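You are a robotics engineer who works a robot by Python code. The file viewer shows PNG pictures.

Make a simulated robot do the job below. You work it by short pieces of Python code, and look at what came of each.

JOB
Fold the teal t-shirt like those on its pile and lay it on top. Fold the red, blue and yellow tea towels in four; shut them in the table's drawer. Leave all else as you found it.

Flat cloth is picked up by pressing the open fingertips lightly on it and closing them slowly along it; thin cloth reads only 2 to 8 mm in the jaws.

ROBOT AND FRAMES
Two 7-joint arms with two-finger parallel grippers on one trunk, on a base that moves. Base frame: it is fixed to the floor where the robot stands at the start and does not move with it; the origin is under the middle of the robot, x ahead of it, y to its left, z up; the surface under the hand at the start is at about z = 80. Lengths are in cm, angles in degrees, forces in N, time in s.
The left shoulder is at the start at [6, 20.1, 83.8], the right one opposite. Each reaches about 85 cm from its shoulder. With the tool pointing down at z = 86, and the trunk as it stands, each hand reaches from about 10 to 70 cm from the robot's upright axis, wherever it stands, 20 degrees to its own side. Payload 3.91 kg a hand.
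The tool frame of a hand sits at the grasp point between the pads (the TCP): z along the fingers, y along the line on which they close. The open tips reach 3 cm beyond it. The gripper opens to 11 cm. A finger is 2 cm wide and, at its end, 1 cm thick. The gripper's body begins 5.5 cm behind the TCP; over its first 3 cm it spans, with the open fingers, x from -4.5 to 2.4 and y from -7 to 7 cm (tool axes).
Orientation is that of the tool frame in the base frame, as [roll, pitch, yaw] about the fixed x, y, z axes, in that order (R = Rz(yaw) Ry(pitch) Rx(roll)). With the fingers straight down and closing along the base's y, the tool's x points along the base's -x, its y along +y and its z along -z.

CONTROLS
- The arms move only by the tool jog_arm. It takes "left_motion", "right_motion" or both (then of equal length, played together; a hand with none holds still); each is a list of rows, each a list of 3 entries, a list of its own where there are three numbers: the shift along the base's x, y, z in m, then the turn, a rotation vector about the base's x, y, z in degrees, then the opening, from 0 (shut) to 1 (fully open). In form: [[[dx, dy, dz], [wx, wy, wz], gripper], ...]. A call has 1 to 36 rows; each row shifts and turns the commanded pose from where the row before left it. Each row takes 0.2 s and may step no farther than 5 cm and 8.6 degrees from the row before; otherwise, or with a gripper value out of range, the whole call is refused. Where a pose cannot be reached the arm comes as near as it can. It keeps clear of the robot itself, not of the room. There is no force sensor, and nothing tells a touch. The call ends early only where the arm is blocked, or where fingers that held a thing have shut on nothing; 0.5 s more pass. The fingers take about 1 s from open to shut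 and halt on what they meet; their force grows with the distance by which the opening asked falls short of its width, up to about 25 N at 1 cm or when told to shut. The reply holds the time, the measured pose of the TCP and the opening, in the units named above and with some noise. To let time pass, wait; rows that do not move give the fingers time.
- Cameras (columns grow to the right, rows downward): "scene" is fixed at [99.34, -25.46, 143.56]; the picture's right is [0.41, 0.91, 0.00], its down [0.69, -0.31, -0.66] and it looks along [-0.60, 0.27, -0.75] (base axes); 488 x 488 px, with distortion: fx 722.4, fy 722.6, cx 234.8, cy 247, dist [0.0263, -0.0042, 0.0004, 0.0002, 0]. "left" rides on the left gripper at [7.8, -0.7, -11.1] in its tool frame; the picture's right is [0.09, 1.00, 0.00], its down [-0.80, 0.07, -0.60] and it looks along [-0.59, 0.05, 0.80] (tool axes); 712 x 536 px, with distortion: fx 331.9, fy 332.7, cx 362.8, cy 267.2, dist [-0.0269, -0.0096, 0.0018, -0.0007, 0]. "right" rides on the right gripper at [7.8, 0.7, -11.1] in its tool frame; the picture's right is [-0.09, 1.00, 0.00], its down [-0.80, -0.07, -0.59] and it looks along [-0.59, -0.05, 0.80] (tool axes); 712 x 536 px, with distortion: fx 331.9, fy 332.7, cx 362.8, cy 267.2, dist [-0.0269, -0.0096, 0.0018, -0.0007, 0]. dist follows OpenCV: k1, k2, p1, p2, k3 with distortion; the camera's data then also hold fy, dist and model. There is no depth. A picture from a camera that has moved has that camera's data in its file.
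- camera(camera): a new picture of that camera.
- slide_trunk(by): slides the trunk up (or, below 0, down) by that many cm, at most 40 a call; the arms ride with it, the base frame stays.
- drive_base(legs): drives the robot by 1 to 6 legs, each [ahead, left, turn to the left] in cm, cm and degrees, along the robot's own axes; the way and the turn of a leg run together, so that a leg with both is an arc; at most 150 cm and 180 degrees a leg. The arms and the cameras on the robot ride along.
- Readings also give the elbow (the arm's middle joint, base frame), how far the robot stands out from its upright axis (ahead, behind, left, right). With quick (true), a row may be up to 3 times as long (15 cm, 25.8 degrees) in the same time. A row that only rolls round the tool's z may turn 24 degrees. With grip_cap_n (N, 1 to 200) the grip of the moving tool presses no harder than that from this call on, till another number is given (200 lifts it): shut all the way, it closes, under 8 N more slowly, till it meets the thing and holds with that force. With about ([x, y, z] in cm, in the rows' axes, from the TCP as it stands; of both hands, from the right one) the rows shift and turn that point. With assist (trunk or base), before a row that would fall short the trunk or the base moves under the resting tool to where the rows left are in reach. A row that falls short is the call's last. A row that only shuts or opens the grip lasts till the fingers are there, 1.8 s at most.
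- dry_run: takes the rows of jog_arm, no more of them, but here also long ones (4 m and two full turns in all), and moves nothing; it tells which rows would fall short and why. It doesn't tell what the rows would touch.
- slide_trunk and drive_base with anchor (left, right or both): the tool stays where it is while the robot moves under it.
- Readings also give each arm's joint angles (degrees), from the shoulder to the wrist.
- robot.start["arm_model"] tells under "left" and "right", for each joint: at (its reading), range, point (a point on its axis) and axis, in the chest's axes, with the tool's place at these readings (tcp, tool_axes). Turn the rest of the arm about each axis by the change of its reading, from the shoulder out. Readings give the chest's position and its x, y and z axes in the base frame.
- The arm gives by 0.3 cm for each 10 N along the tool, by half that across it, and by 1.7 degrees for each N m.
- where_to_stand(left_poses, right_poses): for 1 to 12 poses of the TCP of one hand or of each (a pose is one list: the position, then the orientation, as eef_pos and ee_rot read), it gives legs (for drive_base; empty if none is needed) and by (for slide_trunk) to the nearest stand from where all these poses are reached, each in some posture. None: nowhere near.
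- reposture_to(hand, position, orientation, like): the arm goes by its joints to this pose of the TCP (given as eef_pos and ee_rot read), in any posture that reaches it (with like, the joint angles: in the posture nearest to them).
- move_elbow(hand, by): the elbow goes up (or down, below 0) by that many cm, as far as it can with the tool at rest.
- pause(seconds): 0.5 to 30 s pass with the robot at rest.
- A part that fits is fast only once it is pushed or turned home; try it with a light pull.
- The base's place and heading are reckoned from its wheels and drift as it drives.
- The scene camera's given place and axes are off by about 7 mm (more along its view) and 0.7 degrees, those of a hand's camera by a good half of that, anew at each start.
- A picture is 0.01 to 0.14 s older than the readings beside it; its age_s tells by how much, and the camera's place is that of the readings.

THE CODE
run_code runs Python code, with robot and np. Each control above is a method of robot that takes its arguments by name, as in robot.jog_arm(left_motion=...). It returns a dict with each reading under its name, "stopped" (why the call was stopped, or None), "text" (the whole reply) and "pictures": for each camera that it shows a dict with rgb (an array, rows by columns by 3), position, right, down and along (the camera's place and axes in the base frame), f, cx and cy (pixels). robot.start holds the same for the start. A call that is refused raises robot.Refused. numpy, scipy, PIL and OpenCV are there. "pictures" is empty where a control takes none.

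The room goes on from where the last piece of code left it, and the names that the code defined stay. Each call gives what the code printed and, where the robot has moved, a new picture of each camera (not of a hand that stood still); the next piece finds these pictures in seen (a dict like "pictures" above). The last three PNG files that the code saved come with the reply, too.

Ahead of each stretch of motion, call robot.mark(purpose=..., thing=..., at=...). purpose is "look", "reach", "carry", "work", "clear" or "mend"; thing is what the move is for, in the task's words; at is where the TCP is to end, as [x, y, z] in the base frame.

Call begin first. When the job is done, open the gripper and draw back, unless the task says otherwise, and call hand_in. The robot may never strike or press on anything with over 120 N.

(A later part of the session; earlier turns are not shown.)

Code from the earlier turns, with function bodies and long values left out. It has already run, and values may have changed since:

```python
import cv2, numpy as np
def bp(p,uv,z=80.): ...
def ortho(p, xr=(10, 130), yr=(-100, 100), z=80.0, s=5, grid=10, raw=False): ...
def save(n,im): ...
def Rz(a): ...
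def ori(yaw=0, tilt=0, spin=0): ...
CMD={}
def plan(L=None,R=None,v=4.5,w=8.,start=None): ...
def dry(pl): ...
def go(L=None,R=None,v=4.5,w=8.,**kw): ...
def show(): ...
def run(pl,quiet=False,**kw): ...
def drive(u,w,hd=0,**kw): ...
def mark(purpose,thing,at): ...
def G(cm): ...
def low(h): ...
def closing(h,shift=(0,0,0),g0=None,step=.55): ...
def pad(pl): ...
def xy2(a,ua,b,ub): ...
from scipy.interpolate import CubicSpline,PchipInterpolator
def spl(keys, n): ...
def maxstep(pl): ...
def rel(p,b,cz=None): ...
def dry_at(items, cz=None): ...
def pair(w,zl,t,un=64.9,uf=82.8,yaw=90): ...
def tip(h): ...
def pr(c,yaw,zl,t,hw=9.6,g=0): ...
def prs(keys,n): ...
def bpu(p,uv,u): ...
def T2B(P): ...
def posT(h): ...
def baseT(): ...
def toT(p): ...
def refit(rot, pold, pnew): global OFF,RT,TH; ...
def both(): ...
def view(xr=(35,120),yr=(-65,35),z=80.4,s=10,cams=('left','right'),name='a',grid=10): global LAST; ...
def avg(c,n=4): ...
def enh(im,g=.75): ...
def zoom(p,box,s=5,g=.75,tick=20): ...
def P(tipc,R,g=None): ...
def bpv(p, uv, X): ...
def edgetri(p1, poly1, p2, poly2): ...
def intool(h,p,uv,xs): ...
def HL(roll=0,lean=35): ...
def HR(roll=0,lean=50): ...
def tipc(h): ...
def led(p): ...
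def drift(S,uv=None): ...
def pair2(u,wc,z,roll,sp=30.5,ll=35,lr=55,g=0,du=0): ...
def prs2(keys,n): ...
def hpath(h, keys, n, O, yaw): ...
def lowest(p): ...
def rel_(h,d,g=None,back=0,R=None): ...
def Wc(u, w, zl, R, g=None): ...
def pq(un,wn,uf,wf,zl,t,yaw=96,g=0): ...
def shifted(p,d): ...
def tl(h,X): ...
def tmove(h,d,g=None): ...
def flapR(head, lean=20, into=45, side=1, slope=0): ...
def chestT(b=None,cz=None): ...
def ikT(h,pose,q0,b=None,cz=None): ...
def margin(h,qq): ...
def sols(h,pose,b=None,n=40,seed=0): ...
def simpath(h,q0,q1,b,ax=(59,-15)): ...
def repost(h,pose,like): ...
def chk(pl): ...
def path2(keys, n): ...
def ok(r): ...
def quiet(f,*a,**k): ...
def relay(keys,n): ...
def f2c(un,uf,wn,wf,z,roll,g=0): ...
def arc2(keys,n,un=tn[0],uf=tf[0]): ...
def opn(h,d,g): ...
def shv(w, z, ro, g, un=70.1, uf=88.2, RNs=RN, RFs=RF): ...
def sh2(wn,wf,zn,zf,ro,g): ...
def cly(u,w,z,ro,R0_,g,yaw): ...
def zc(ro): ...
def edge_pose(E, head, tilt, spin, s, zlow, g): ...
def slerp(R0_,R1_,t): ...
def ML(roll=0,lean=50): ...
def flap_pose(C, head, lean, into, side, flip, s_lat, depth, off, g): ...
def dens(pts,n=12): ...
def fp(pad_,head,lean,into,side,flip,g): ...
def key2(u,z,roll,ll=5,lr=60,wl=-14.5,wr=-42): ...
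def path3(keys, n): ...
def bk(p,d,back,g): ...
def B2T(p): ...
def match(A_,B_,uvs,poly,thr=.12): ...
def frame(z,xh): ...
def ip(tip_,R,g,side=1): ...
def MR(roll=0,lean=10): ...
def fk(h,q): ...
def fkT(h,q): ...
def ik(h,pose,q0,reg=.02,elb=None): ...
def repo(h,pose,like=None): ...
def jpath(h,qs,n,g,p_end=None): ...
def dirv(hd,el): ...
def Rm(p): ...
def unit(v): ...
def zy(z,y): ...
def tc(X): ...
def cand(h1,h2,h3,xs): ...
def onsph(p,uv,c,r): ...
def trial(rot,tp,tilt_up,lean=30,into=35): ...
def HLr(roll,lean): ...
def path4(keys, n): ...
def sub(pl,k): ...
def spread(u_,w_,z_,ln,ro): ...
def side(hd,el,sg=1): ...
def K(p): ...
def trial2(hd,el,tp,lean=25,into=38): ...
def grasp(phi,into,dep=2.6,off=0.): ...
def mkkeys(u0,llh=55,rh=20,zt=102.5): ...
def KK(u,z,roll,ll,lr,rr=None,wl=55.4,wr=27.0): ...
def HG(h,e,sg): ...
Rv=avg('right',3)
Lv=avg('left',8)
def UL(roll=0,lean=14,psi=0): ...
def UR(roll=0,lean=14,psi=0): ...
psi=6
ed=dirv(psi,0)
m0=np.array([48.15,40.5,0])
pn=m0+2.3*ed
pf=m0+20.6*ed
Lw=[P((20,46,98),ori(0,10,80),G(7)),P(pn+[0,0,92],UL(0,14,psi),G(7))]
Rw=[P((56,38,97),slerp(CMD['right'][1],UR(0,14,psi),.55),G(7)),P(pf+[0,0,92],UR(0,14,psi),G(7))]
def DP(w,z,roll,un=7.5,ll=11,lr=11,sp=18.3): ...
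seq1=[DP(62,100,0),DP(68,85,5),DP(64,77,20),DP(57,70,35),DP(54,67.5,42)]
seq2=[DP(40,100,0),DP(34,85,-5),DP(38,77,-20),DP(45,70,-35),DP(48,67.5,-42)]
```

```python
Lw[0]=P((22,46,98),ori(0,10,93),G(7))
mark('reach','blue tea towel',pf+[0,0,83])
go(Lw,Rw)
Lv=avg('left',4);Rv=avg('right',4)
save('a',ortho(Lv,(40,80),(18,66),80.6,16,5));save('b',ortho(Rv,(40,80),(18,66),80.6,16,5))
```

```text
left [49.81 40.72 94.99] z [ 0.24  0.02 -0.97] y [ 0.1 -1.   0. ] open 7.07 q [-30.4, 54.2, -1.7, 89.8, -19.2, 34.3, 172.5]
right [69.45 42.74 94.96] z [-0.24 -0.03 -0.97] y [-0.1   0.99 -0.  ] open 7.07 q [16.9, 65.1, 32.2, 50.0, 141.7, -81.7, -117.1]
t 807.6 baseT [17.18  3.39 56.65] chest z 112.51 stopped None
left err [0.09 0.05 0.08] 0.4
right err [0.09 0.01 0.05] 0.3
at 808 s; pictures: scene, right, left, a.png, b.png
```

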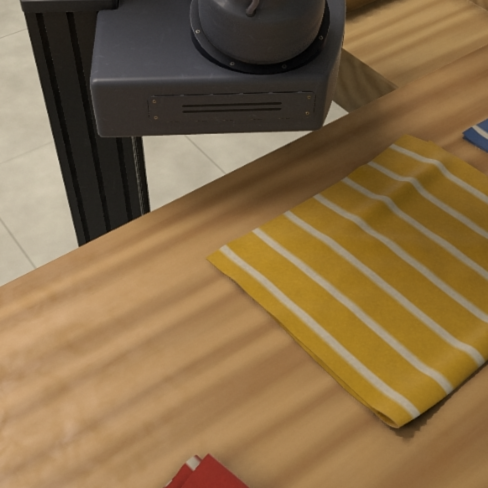

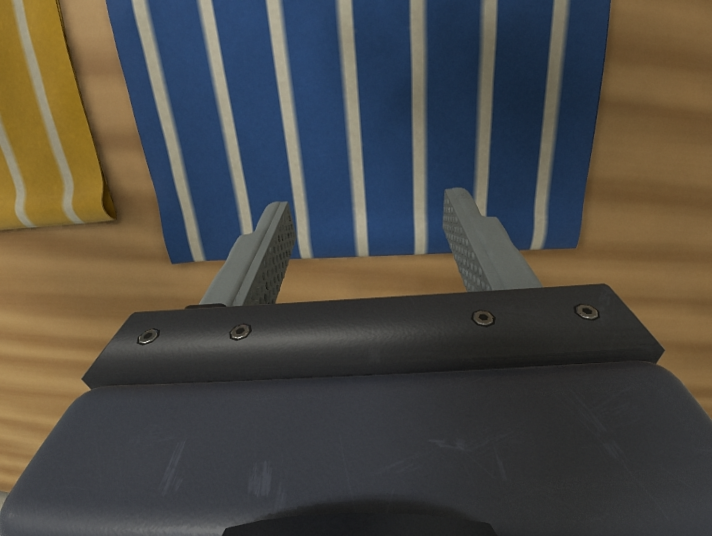

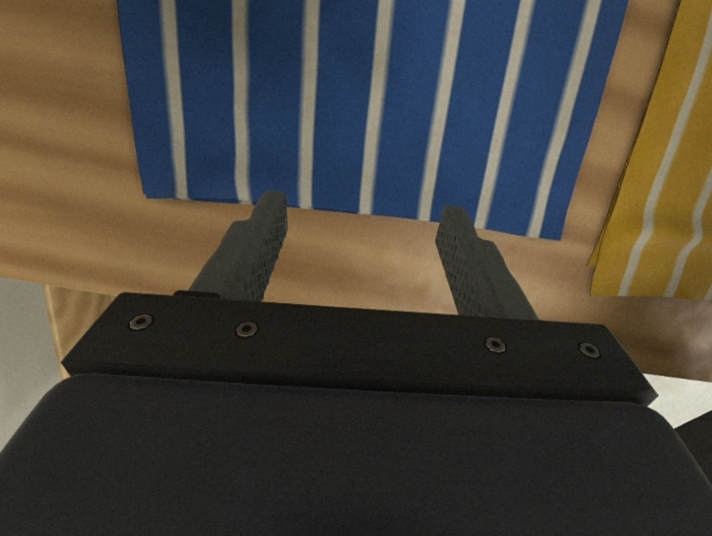

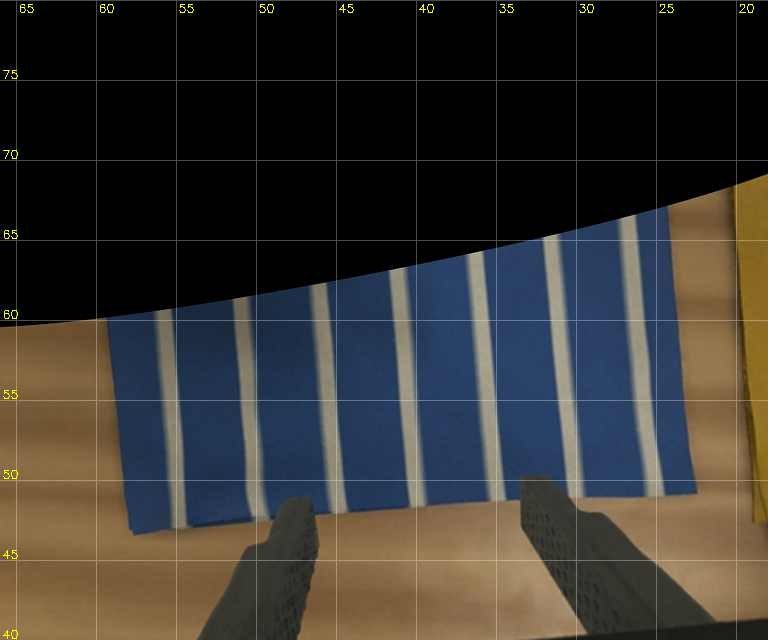

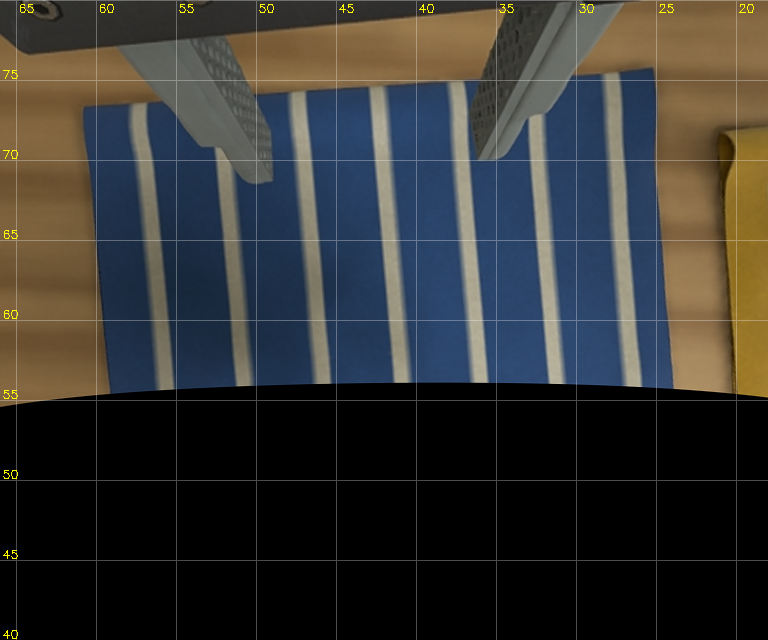

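```python
psi=5.7;ed=dirv(psi,0);m0=np.array([48.2,40.25,0]);pn=m0+2.1*ed;pf=m0+19.9*ed
def down(pn,pf,psi,g=7.5,zl=79.9,ll=14,lr=14):
    RL_,RR_=UL(0,ll,psi),UR(0,lr,psi);zl_=zl+np.sin(np.radians(ll));zr_=zl+np.sin(np.radians(lr))
    return [P(pn+[0,0,zl_+2.2],RL_,G(g)),P(pn+[0,0,zl_],RL_,G(g))],[P(pf+[0,0,zr_+2.2],RR_,G(g)),P(pf+[0,0,zr_],RR_,G(g))]
Lw,Rw=down(pn,pf,psi)
pl=plan(Lw,Rw,v=[3.5,.9]);r=dry(pl)
if ok(r):
    run(pl);print(low('left'),low('right'))
    mark('work','blue tea towel',Rw[-1][0])
    run(pad({'left':closing('left'),'right':closing('right')}))
    save('a',zoom(avg('left',3),(200,60,540,330),3,g=.55));save('b',zoom(avg('right',3),(200,60,540,330),3,g=.55))
```

```text
dry 6 rows step 1 : every row is in reach
left [49.61 40.45 83.36] z [ 0.24  0.03 -0.97] y [ 0.1 -1.  -0. ] open 7.46 q [-35.3, 70.0, -14.6, 88.3, 4.3, 19.2, 153.7]
right [68.75 42.26 83.3 ] z [-0.24 -0.02 -0.97] y [-0.1   0.99  0.  ] open 7.46 q [19.8, 75.4, 29.5, 50.6, 138.3, -70.4, -117.8]
t 809.3 baseT [17.18  3.39 56.65] chest z 112.5 stopped None
left err [0.04 0.06 0.31] 0.1
right err [ 0.03 -0.04  0.25] 0.2
80.21 80.15
left [49.65 40.43 83.37] z [ 0.24  0.02 -0.97] y [ 0.1 -1.  -0. ] open 0.66 q [-35.2, 69.9, -14.5, 88.4, 4.7, 19.0, 153.3]
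right [68.83 42.24 83.44] z [-0.24 -0.02 -0.97] y [-0.09  1.   -0.  ] open 0.35 q [19.8, 75.3, 29.7, 50.5, 138.2, -70.8, -117.4]
t 820.0 baseT [17.18  3.39 56.65] chest z 112.48 stopped None
left err [0.08 0.04 0.32] 0.2
right err [ 0.11 -0.06  0.39] 0.4
at 820 s; pictures: scene, right, left, a.png, b.png
```

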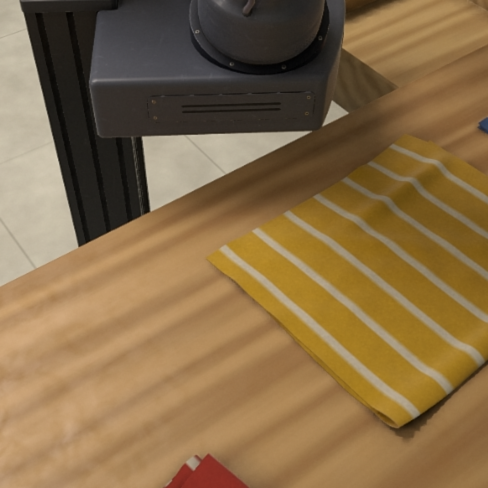

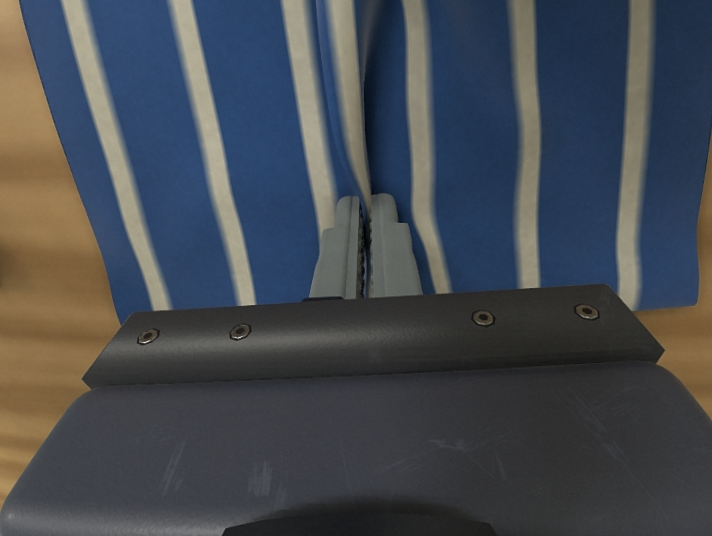

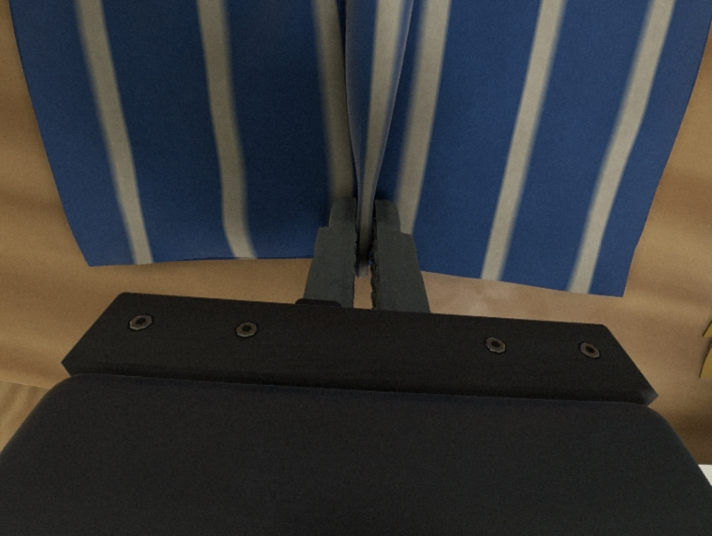

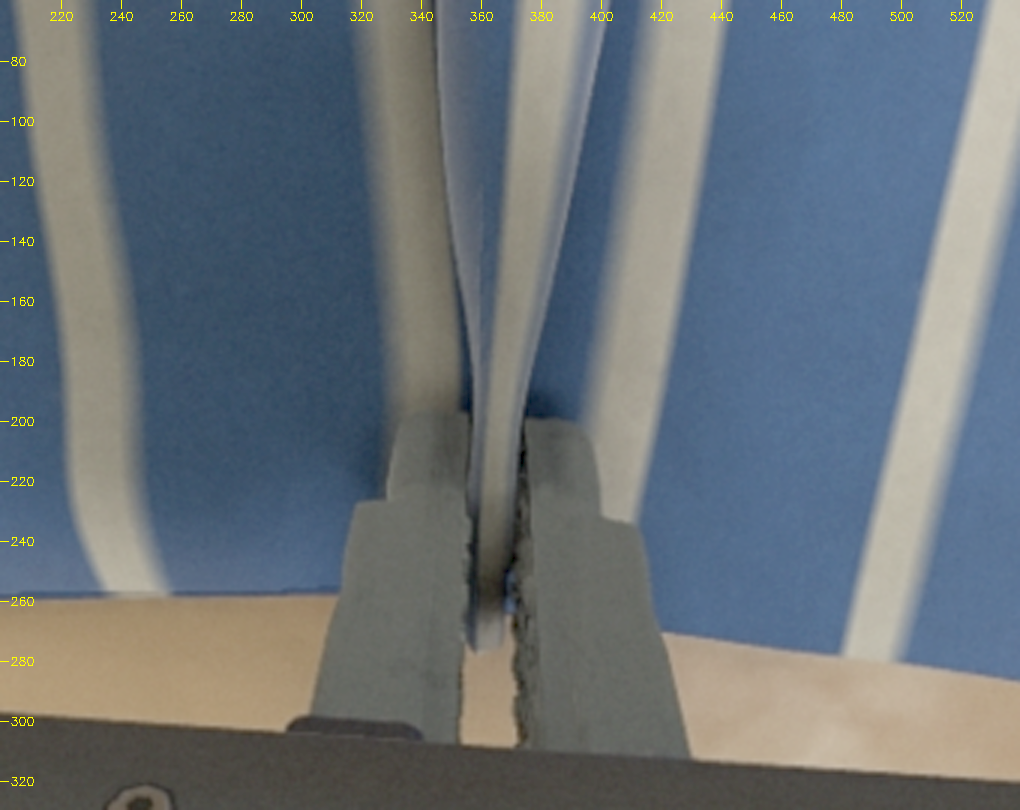

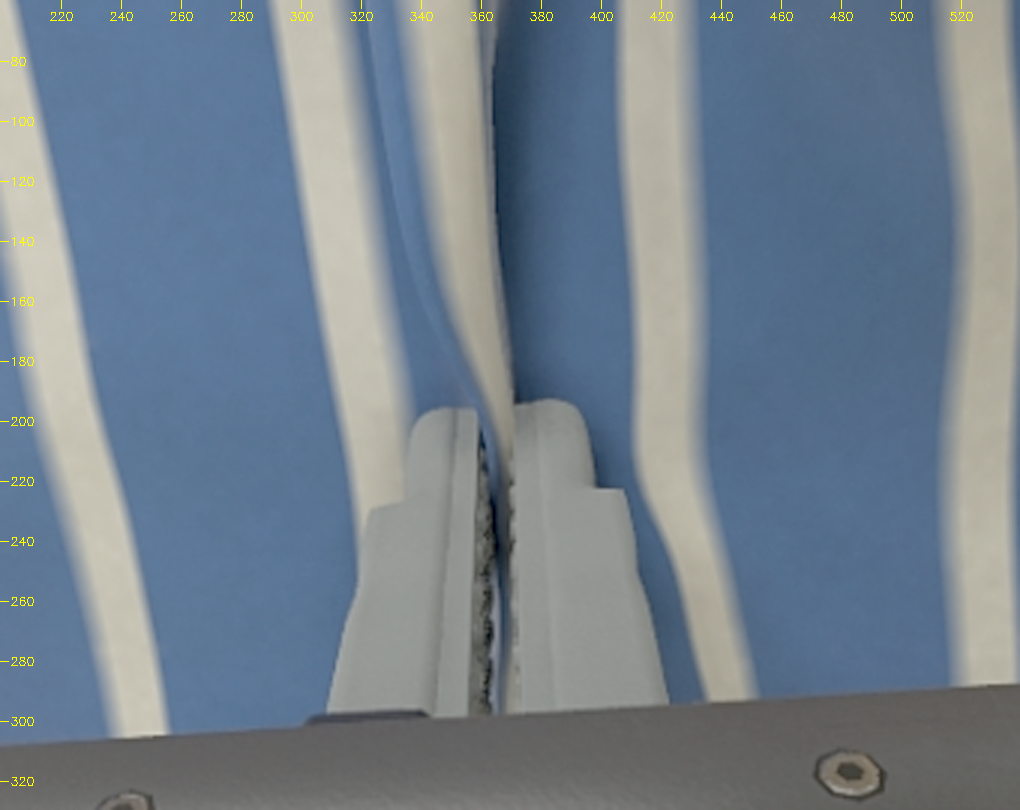

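```python
cl,cr=CMD['left'],CMD['right']
go([(cl[0]+[0,0,7.3],cl[1],0)],[(cr[0]+[0,0,7.3],cr[1],0)],v=1.3)
save('a',zoom(avg('left',3),(170,60,570,330),3,g=.55))
```

```text
left [49.59 40.47 90.52] z [ 0.24  0.02 -0.97] y [ 0.1 -1.   0. ] open 0.66 q [-39.1, 60.6, -16.5, 90.7, 5.1, 26.7, 153.9]
right [68.74 42.22 90.49] z [-0.24 -0.03 -0.97] y [-0.1  1.  -0. ] open 0.35 q [18.4, 67.6, 30.6, 53.5, 141.1, -75.8, -116.1]
t 821.6 baseT [17.18  3.39 56.65] chest z 112.51 stopped None
left err [0.03 0.09 0.17] 0.2
right err [ 0.01 -0.08  0.14] 0.3
at 822 s; pictures: scene, right, left, a.png
```

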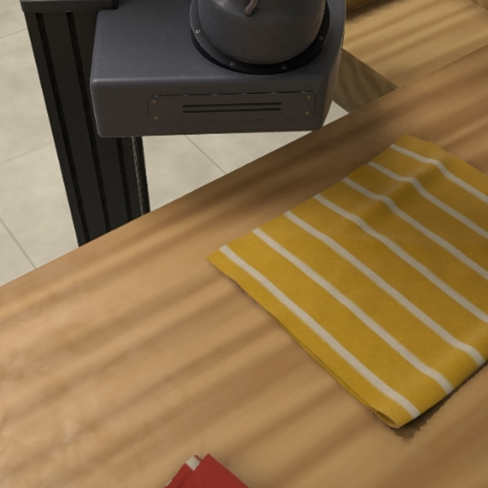

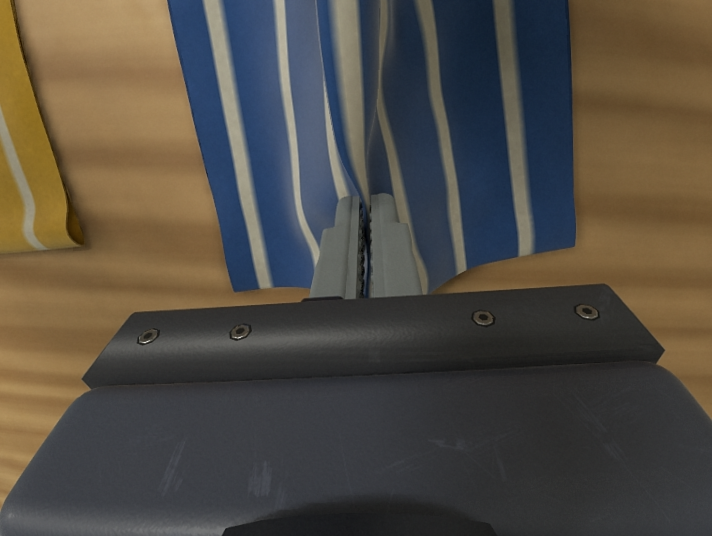

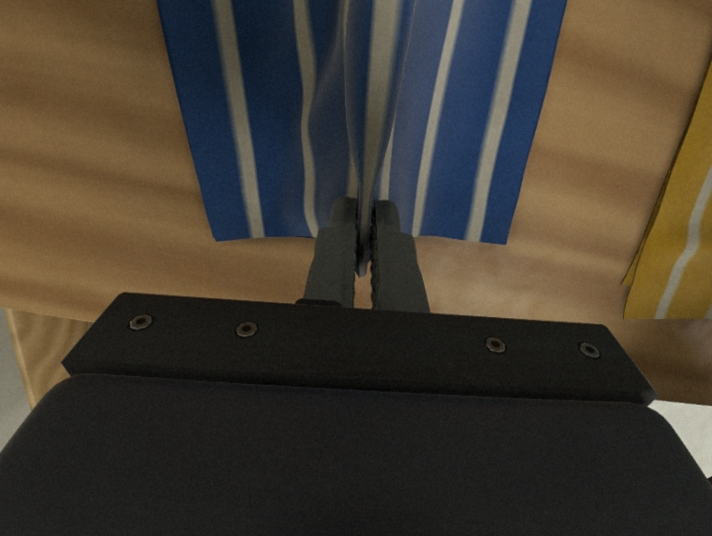

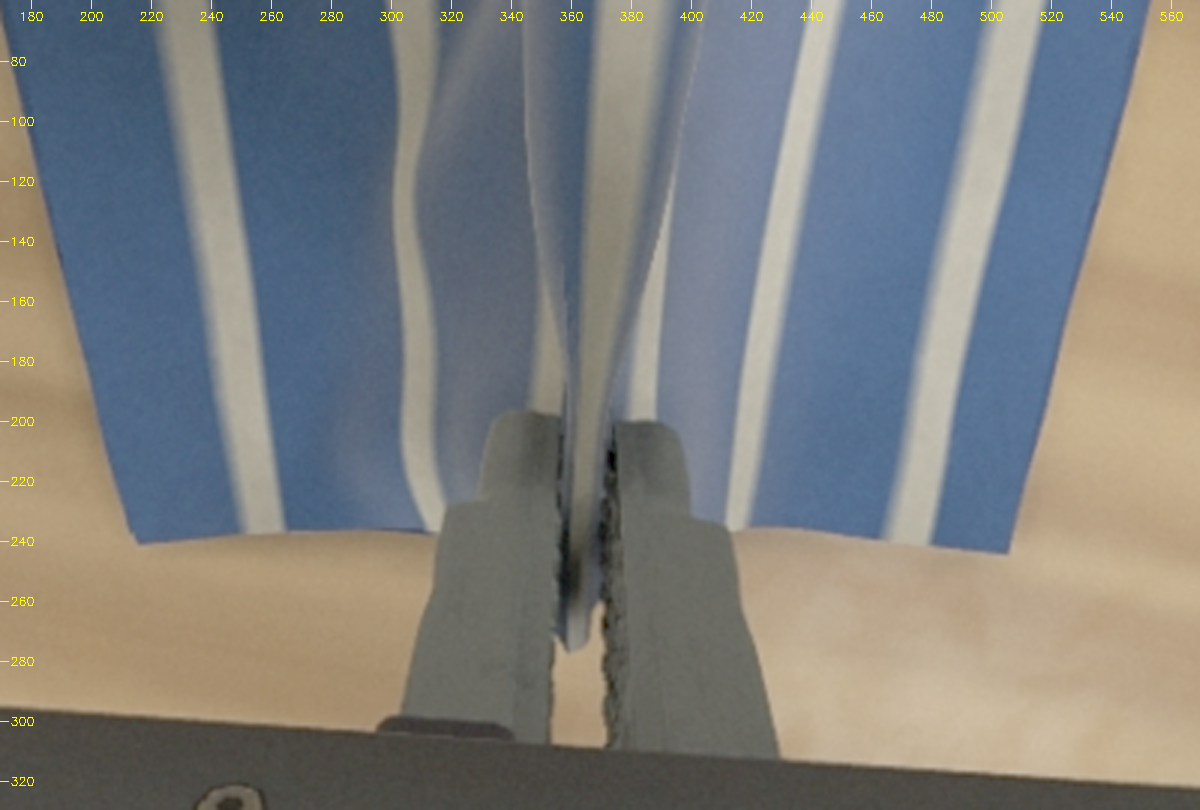

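```python
cl,cr=CMD['left'],CMD['right']
mark('carry','blue tea towel',(26,68,86))
go([(cl[0]+[0,0,12],cl[1],0)],[(cr[0]+[0,0,12],cr[1],0)],v=1.8)
save('a',zoom(avg('left',2),(200,0,540,330),3,g=.55));save('b',zoom(avg('right',2),(200,0,540,330),3,g=.55))
```

```text
left [ 49.6   40.49 102.48] z [ 0.24  0.02 -0.97] y [ 0.1 -1.   0. ] open 0.66 q [-44.8, 47.8, -19.3, 88.2, 3.0, 42.8, 157.0]
right [ 68.79  42.29 102.36] z [-0.24 -0.03 -0.97] y [-0.1  1.  -0. ] open 0.35 q [15.2, 58.7, 34.5, 50.0, 143.3, -88.6, -115.1]
t 823.7 baseT [17.18  3.39 56.65] chest z 112.54 stopped None
left err [0.03 0.11 0.13] 0.2
right err [ 0.06 -0.01  0.01] 0.3
at 825 s; pictures: scene, right, left, a.png, b.png
```

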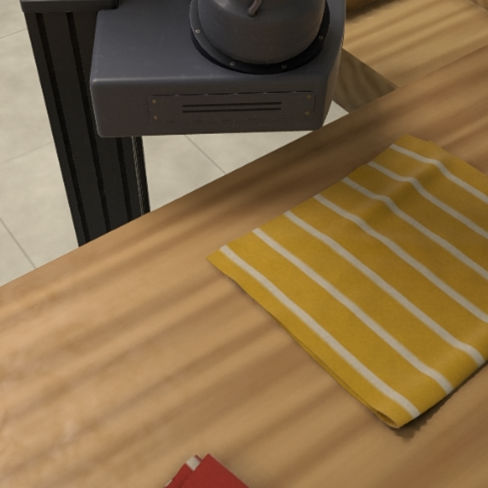

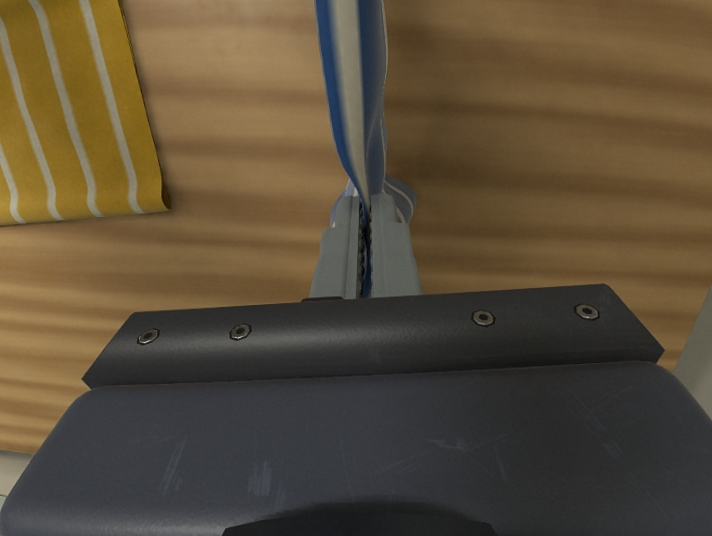

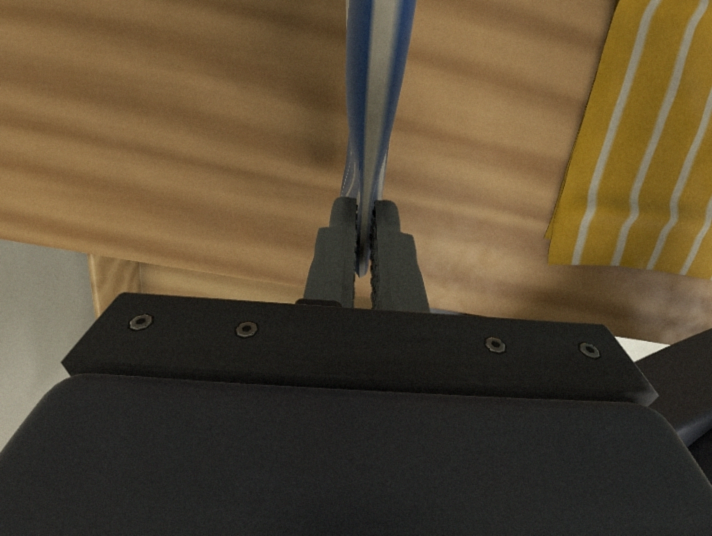

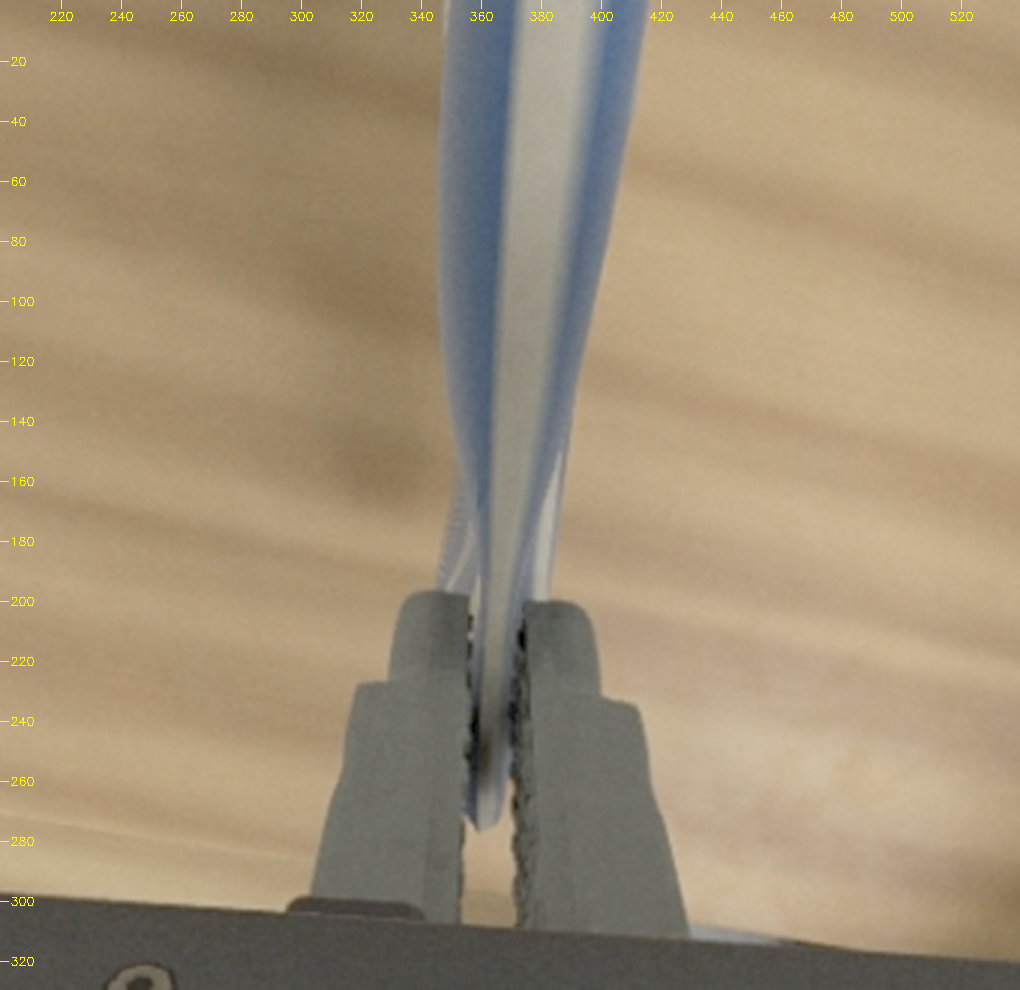

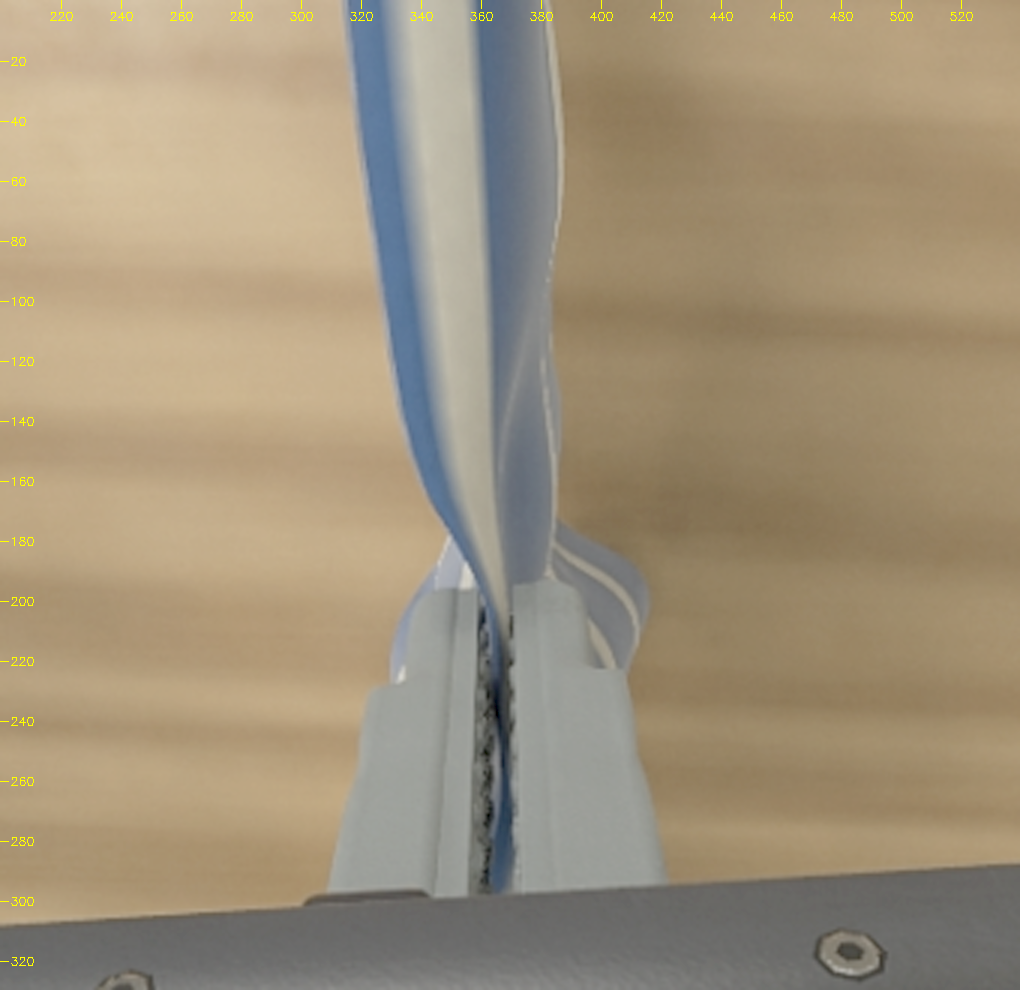

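```python
drive(17,10,87)
l,r_=DP(63,96,0,un=8,ll=12,lr=12,sp=17.8)
pl=plan([l],[r_],v=2.8,w=6);chk(pl);r=dry(pl)
if ok(r):
    run(pl);Lv=avg('left',3);Rv=avg('right',3)
    save('a',ortho(Lv,(-10,45),(25,80),75.3,12,5));save('b',ortho(Rv,(-10,45),(25,80),80,12,5))
```

```text
left [ 26.63  58.06 102.48] z [ 0.2   0.14 -0.97] y [ 0.58 -0.82  0.  ] open 0.66 q [-45.0, 47.8, -19.3, 88.3, 3.0, 42.7, 157.1]
right [ 42.36  69.22 102.43] z [-0.2  -0.14 -0.97] y [-0.58  0.81  0.  ] open 0.35 q [15.4, 58.6, 34.8, 50.3, 143.3, -88.4, -115.5]
t 827.1 baseT [17.31  9.64 86.65] chest z 112.54 stopped None
span [17.4 17.1 17.  16.9 17.  17.1 17.4 17.8]
dry 8 rows step 1 : every row is in reach
left [ 7.29 63.09 98.97] z [ 0.21  0.   -0.98] y [ 0. -1. -0.] open 0.66 q [-12.0, 42.0, -8.8, 88.2, -2.5, 50.1, 100.2]
right [26.31 63.02 98.9 ] z [-0.21 -0.   -0.98] y [ 0.  1. -0.] open 0.35 q [3.7, 51.2, 28.1, 81.7, 145.3, -58.9, -57.3]
t 830.1 baseT [17.31  9.64 86.65] chest z 112.51 stopped None
left err [-0.09  0.09  0.04] 0.3
right err [-0.11  0.02 -0.03] 0.2
at 831 s; pictures: scene, right, left, a.png, b.png
```

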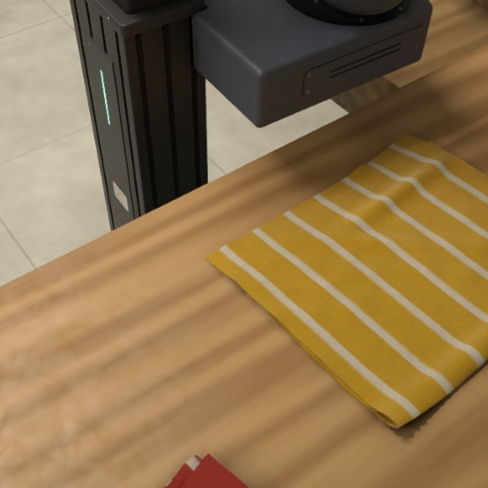

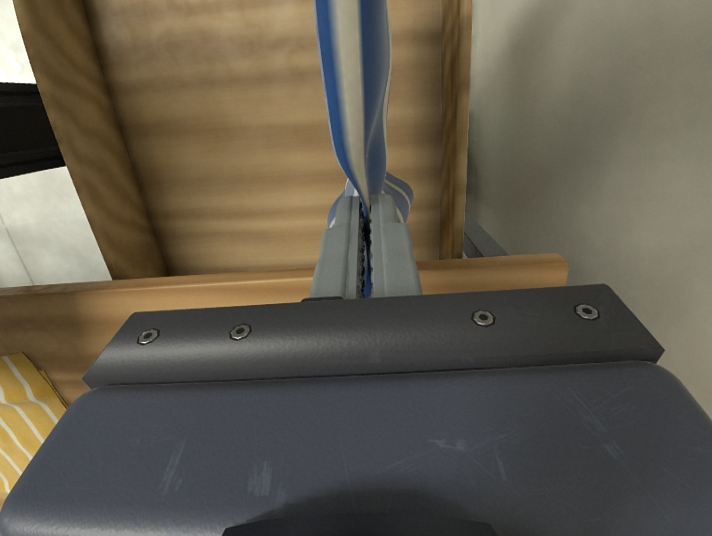

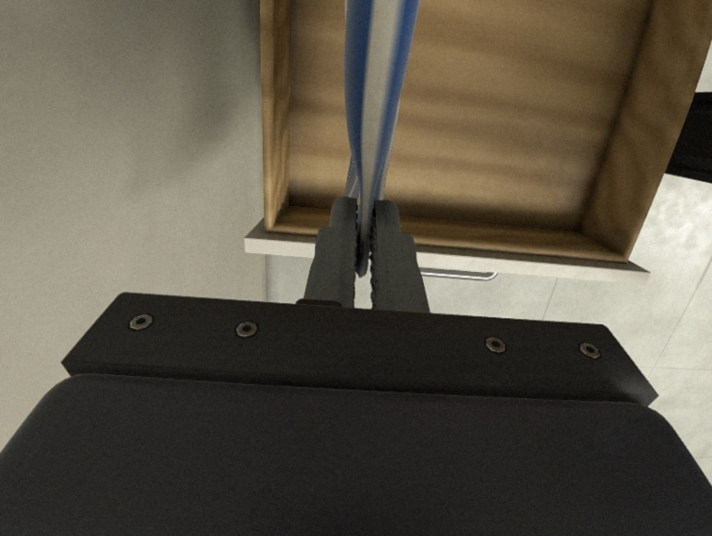

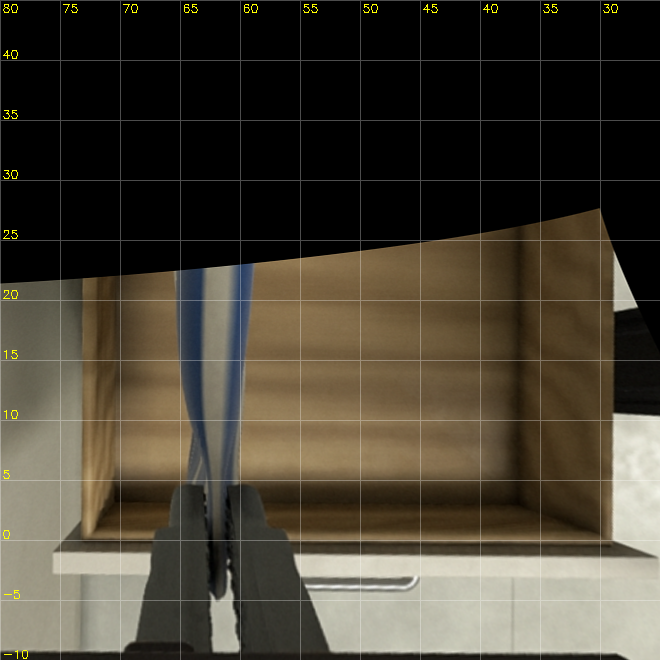

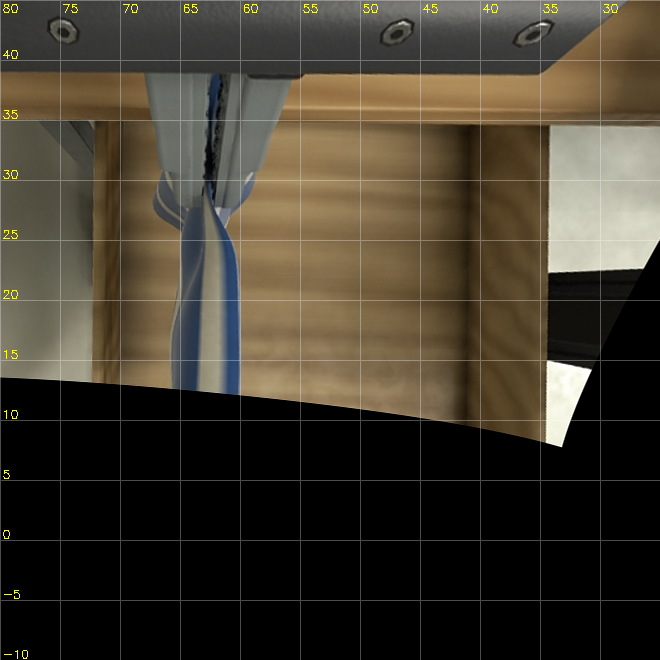

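```python
Lv=avg('left',8);save('a',zoom(Lv,(235,180,325,270),10,g=.55));save('b',zoom(Lv,(560,200,660,290),10,g=.55))
```

```text
at 831 s; pictures: a.png, b.png
```

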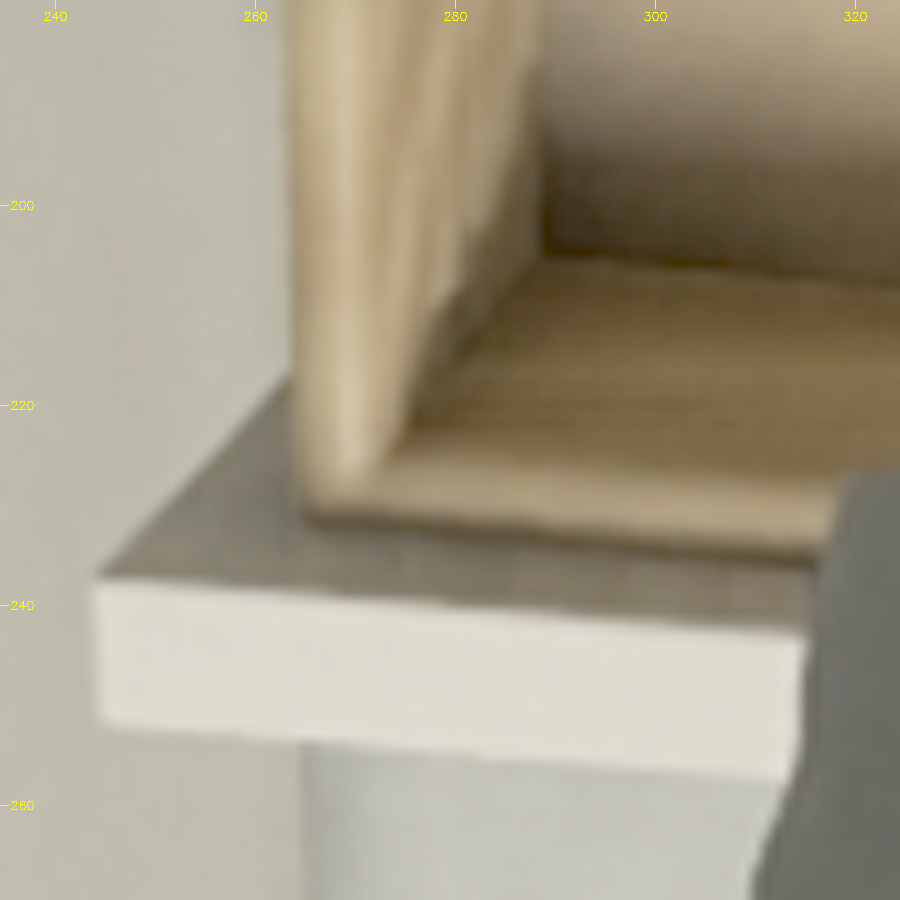

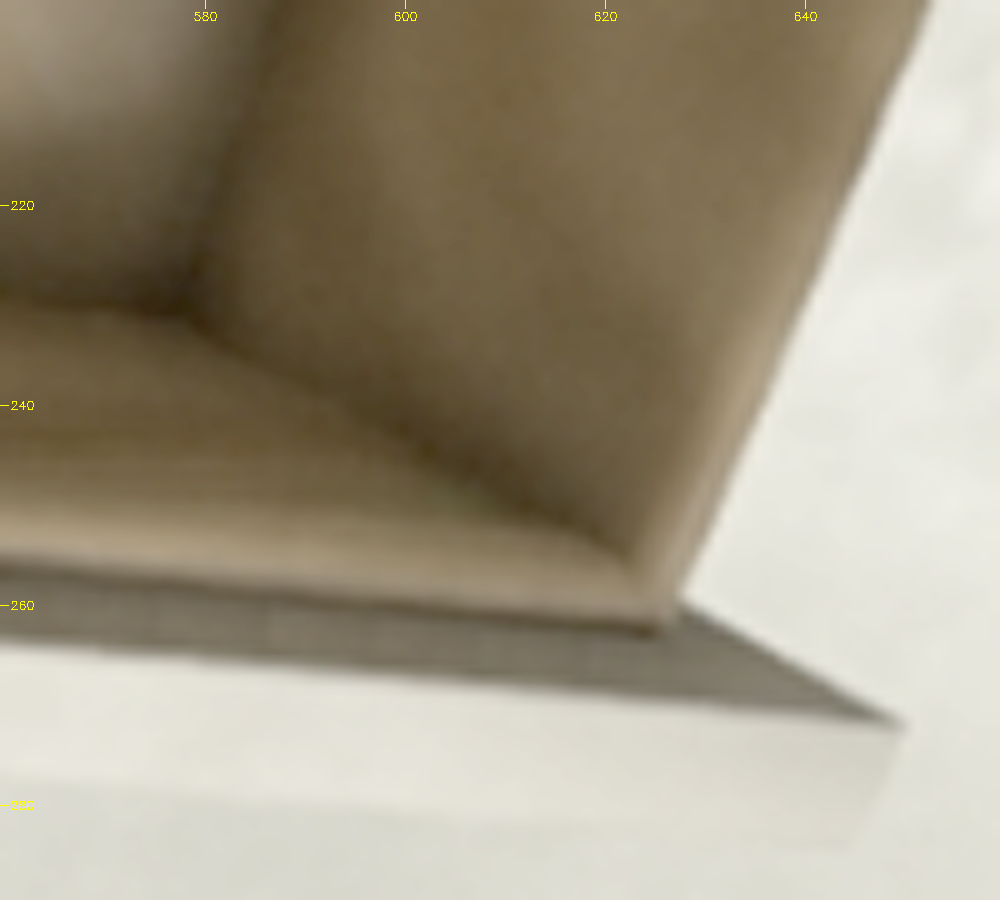

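```python
pb=bp(Lv,[(244,237.5),(650,272)],76.8);print('panel back top',pb, Lv['position'])
for i,(top,inner,fl) in enumerate([((265,231.5),(272,226),(289,205)),((626,263),(622,256),(578,231))]):
    ub=pb[i][0];t_=bpu(Lv,[top],ub)[0];ii=bp(Lv,[inner],t_[2])[0];f_=bpu(Lv,[fl],ii[0])[0];print(t_,ii,f_)
```

```text
panel back top [[-0.46 75.09 76.8 ]
 [-0.87 26.75 76.8 ]] [ 12.57770345  63.76071986 111.67      ]
[-0.5 73.4 74.3] [ 0.28 72.57 74.3 ] [ 0.3 72.5 64.1]
[-0.9 28.  74.3] [1.000e-02 2.897e+01 7.430e+01] [ 0.  28.4 64.1]
at 831 s; pictures: none, as the robot has not moved
```

```python
def dpath(keys,n,un=7.3,ll=10.5,lr=10.5,sp=17.8):
    k=np.array(keys,float);f=PchipInterpolator(np.arange(len(k)),k);o=[DP(*x,un=un,ll=ll,lr=lr,sp=sp) for x in f(np.linspace(0,len(k)-1,n+1)[1:])]
    return {'left':[list(x[0]) for x in o],'right':[list(x[1]) for x in o]}
ks=[(63,96,0),(67,89,0),(69,82,2),(68.2,78.8,6),(65.2,76.3,14),(61.3,73.2,24),(58,69.7,32),(55.6,66.5,37)]
pl=dpath(ks,22);r=dry(pl);print(maxstep(pl),lowest(pl['left'][-1]))
```

```text
dry 22 rows step 1 : every row is in reach
{'left': (np.float64(2.8), np.float64(3.3)), 'right': (np.float64(2.8), np.float64(3.3))} 65.8
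at 831 s; pictures: scene
```

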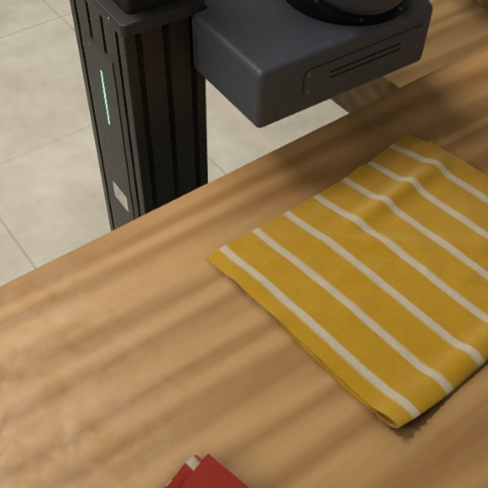

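```python
mark('carry','blue tea towel',pl['right'][-1][0])
run({h:pl[h][:16] for h in pl});rest={h:pl[h][16:] for h in pl}
```

```text
left [ 6.67 59.82 75.57] z [ 0.18  0.41 -0.89] y [-0.   -0.91 -0.42] open 0.63 q [-6.4, 69.7, -13.1, 105.5, -4.2, -19.5, 95.4]
right [25.55 59.8  75.47] z [-0.17  0.41 -0.89] y [-0.    0.91  0.42] open 0.32 q [-33.3, 81.3, -33.4, 99.8, 140.0, 22.7, -27.1]
t 835.4 baseT [17.31  9.64 86.65] chest z 112.52 stopped None
left err [-0.08  0.09 -0.  ] 0.2
right err [-0.09  0.06 -0.1 ] 0.4
at 835 s; pictures: scene, right, left
```

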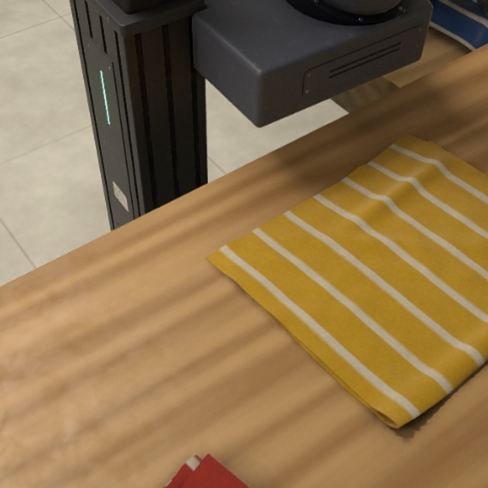

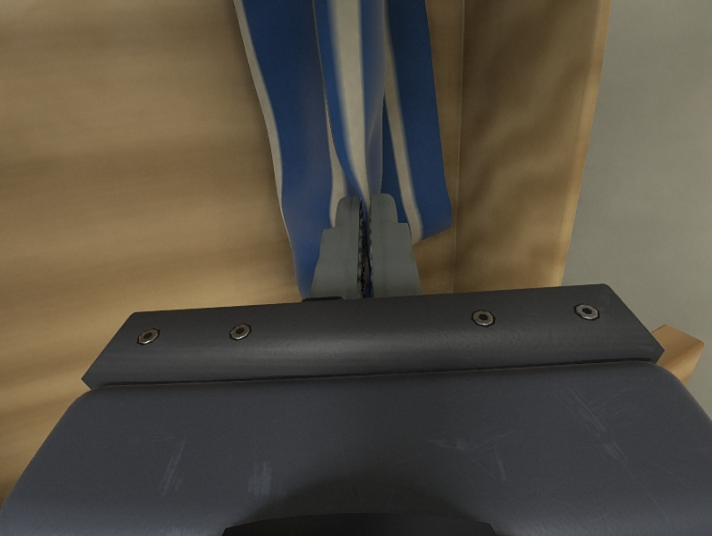

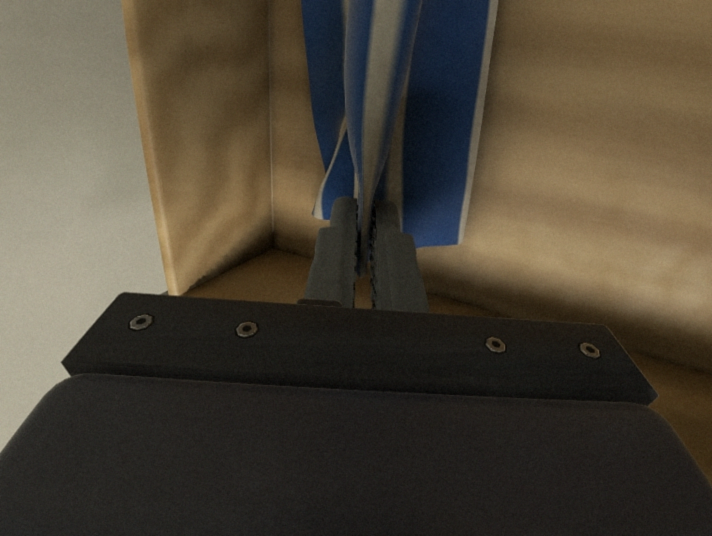

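```python
Lv=avg('left',4);Rv=avg('right',4)
print(bp(Rv,[(451,228),(440,110),(426,0)],65.2),bp(Lv,[(314,215),(312,130),(302,0)],65.2))
save('a',zoom(Lv,(270,60,520,300),4,g=.5));save('b',zoom(Rv,(230,60,480,310),4,g=.55))
```

```text
[[29.92 72.26 65.2 ]
 [20.6  71.   65.2 ]
 [14.02 69.9  65.2 ]] [[ 4.26 68.4  65.2 ]
 [10.54 68.75 65.2 ]
 [18.32 69.74 65.2 ]]
at 835 s; pictures: a.png, b.png
```

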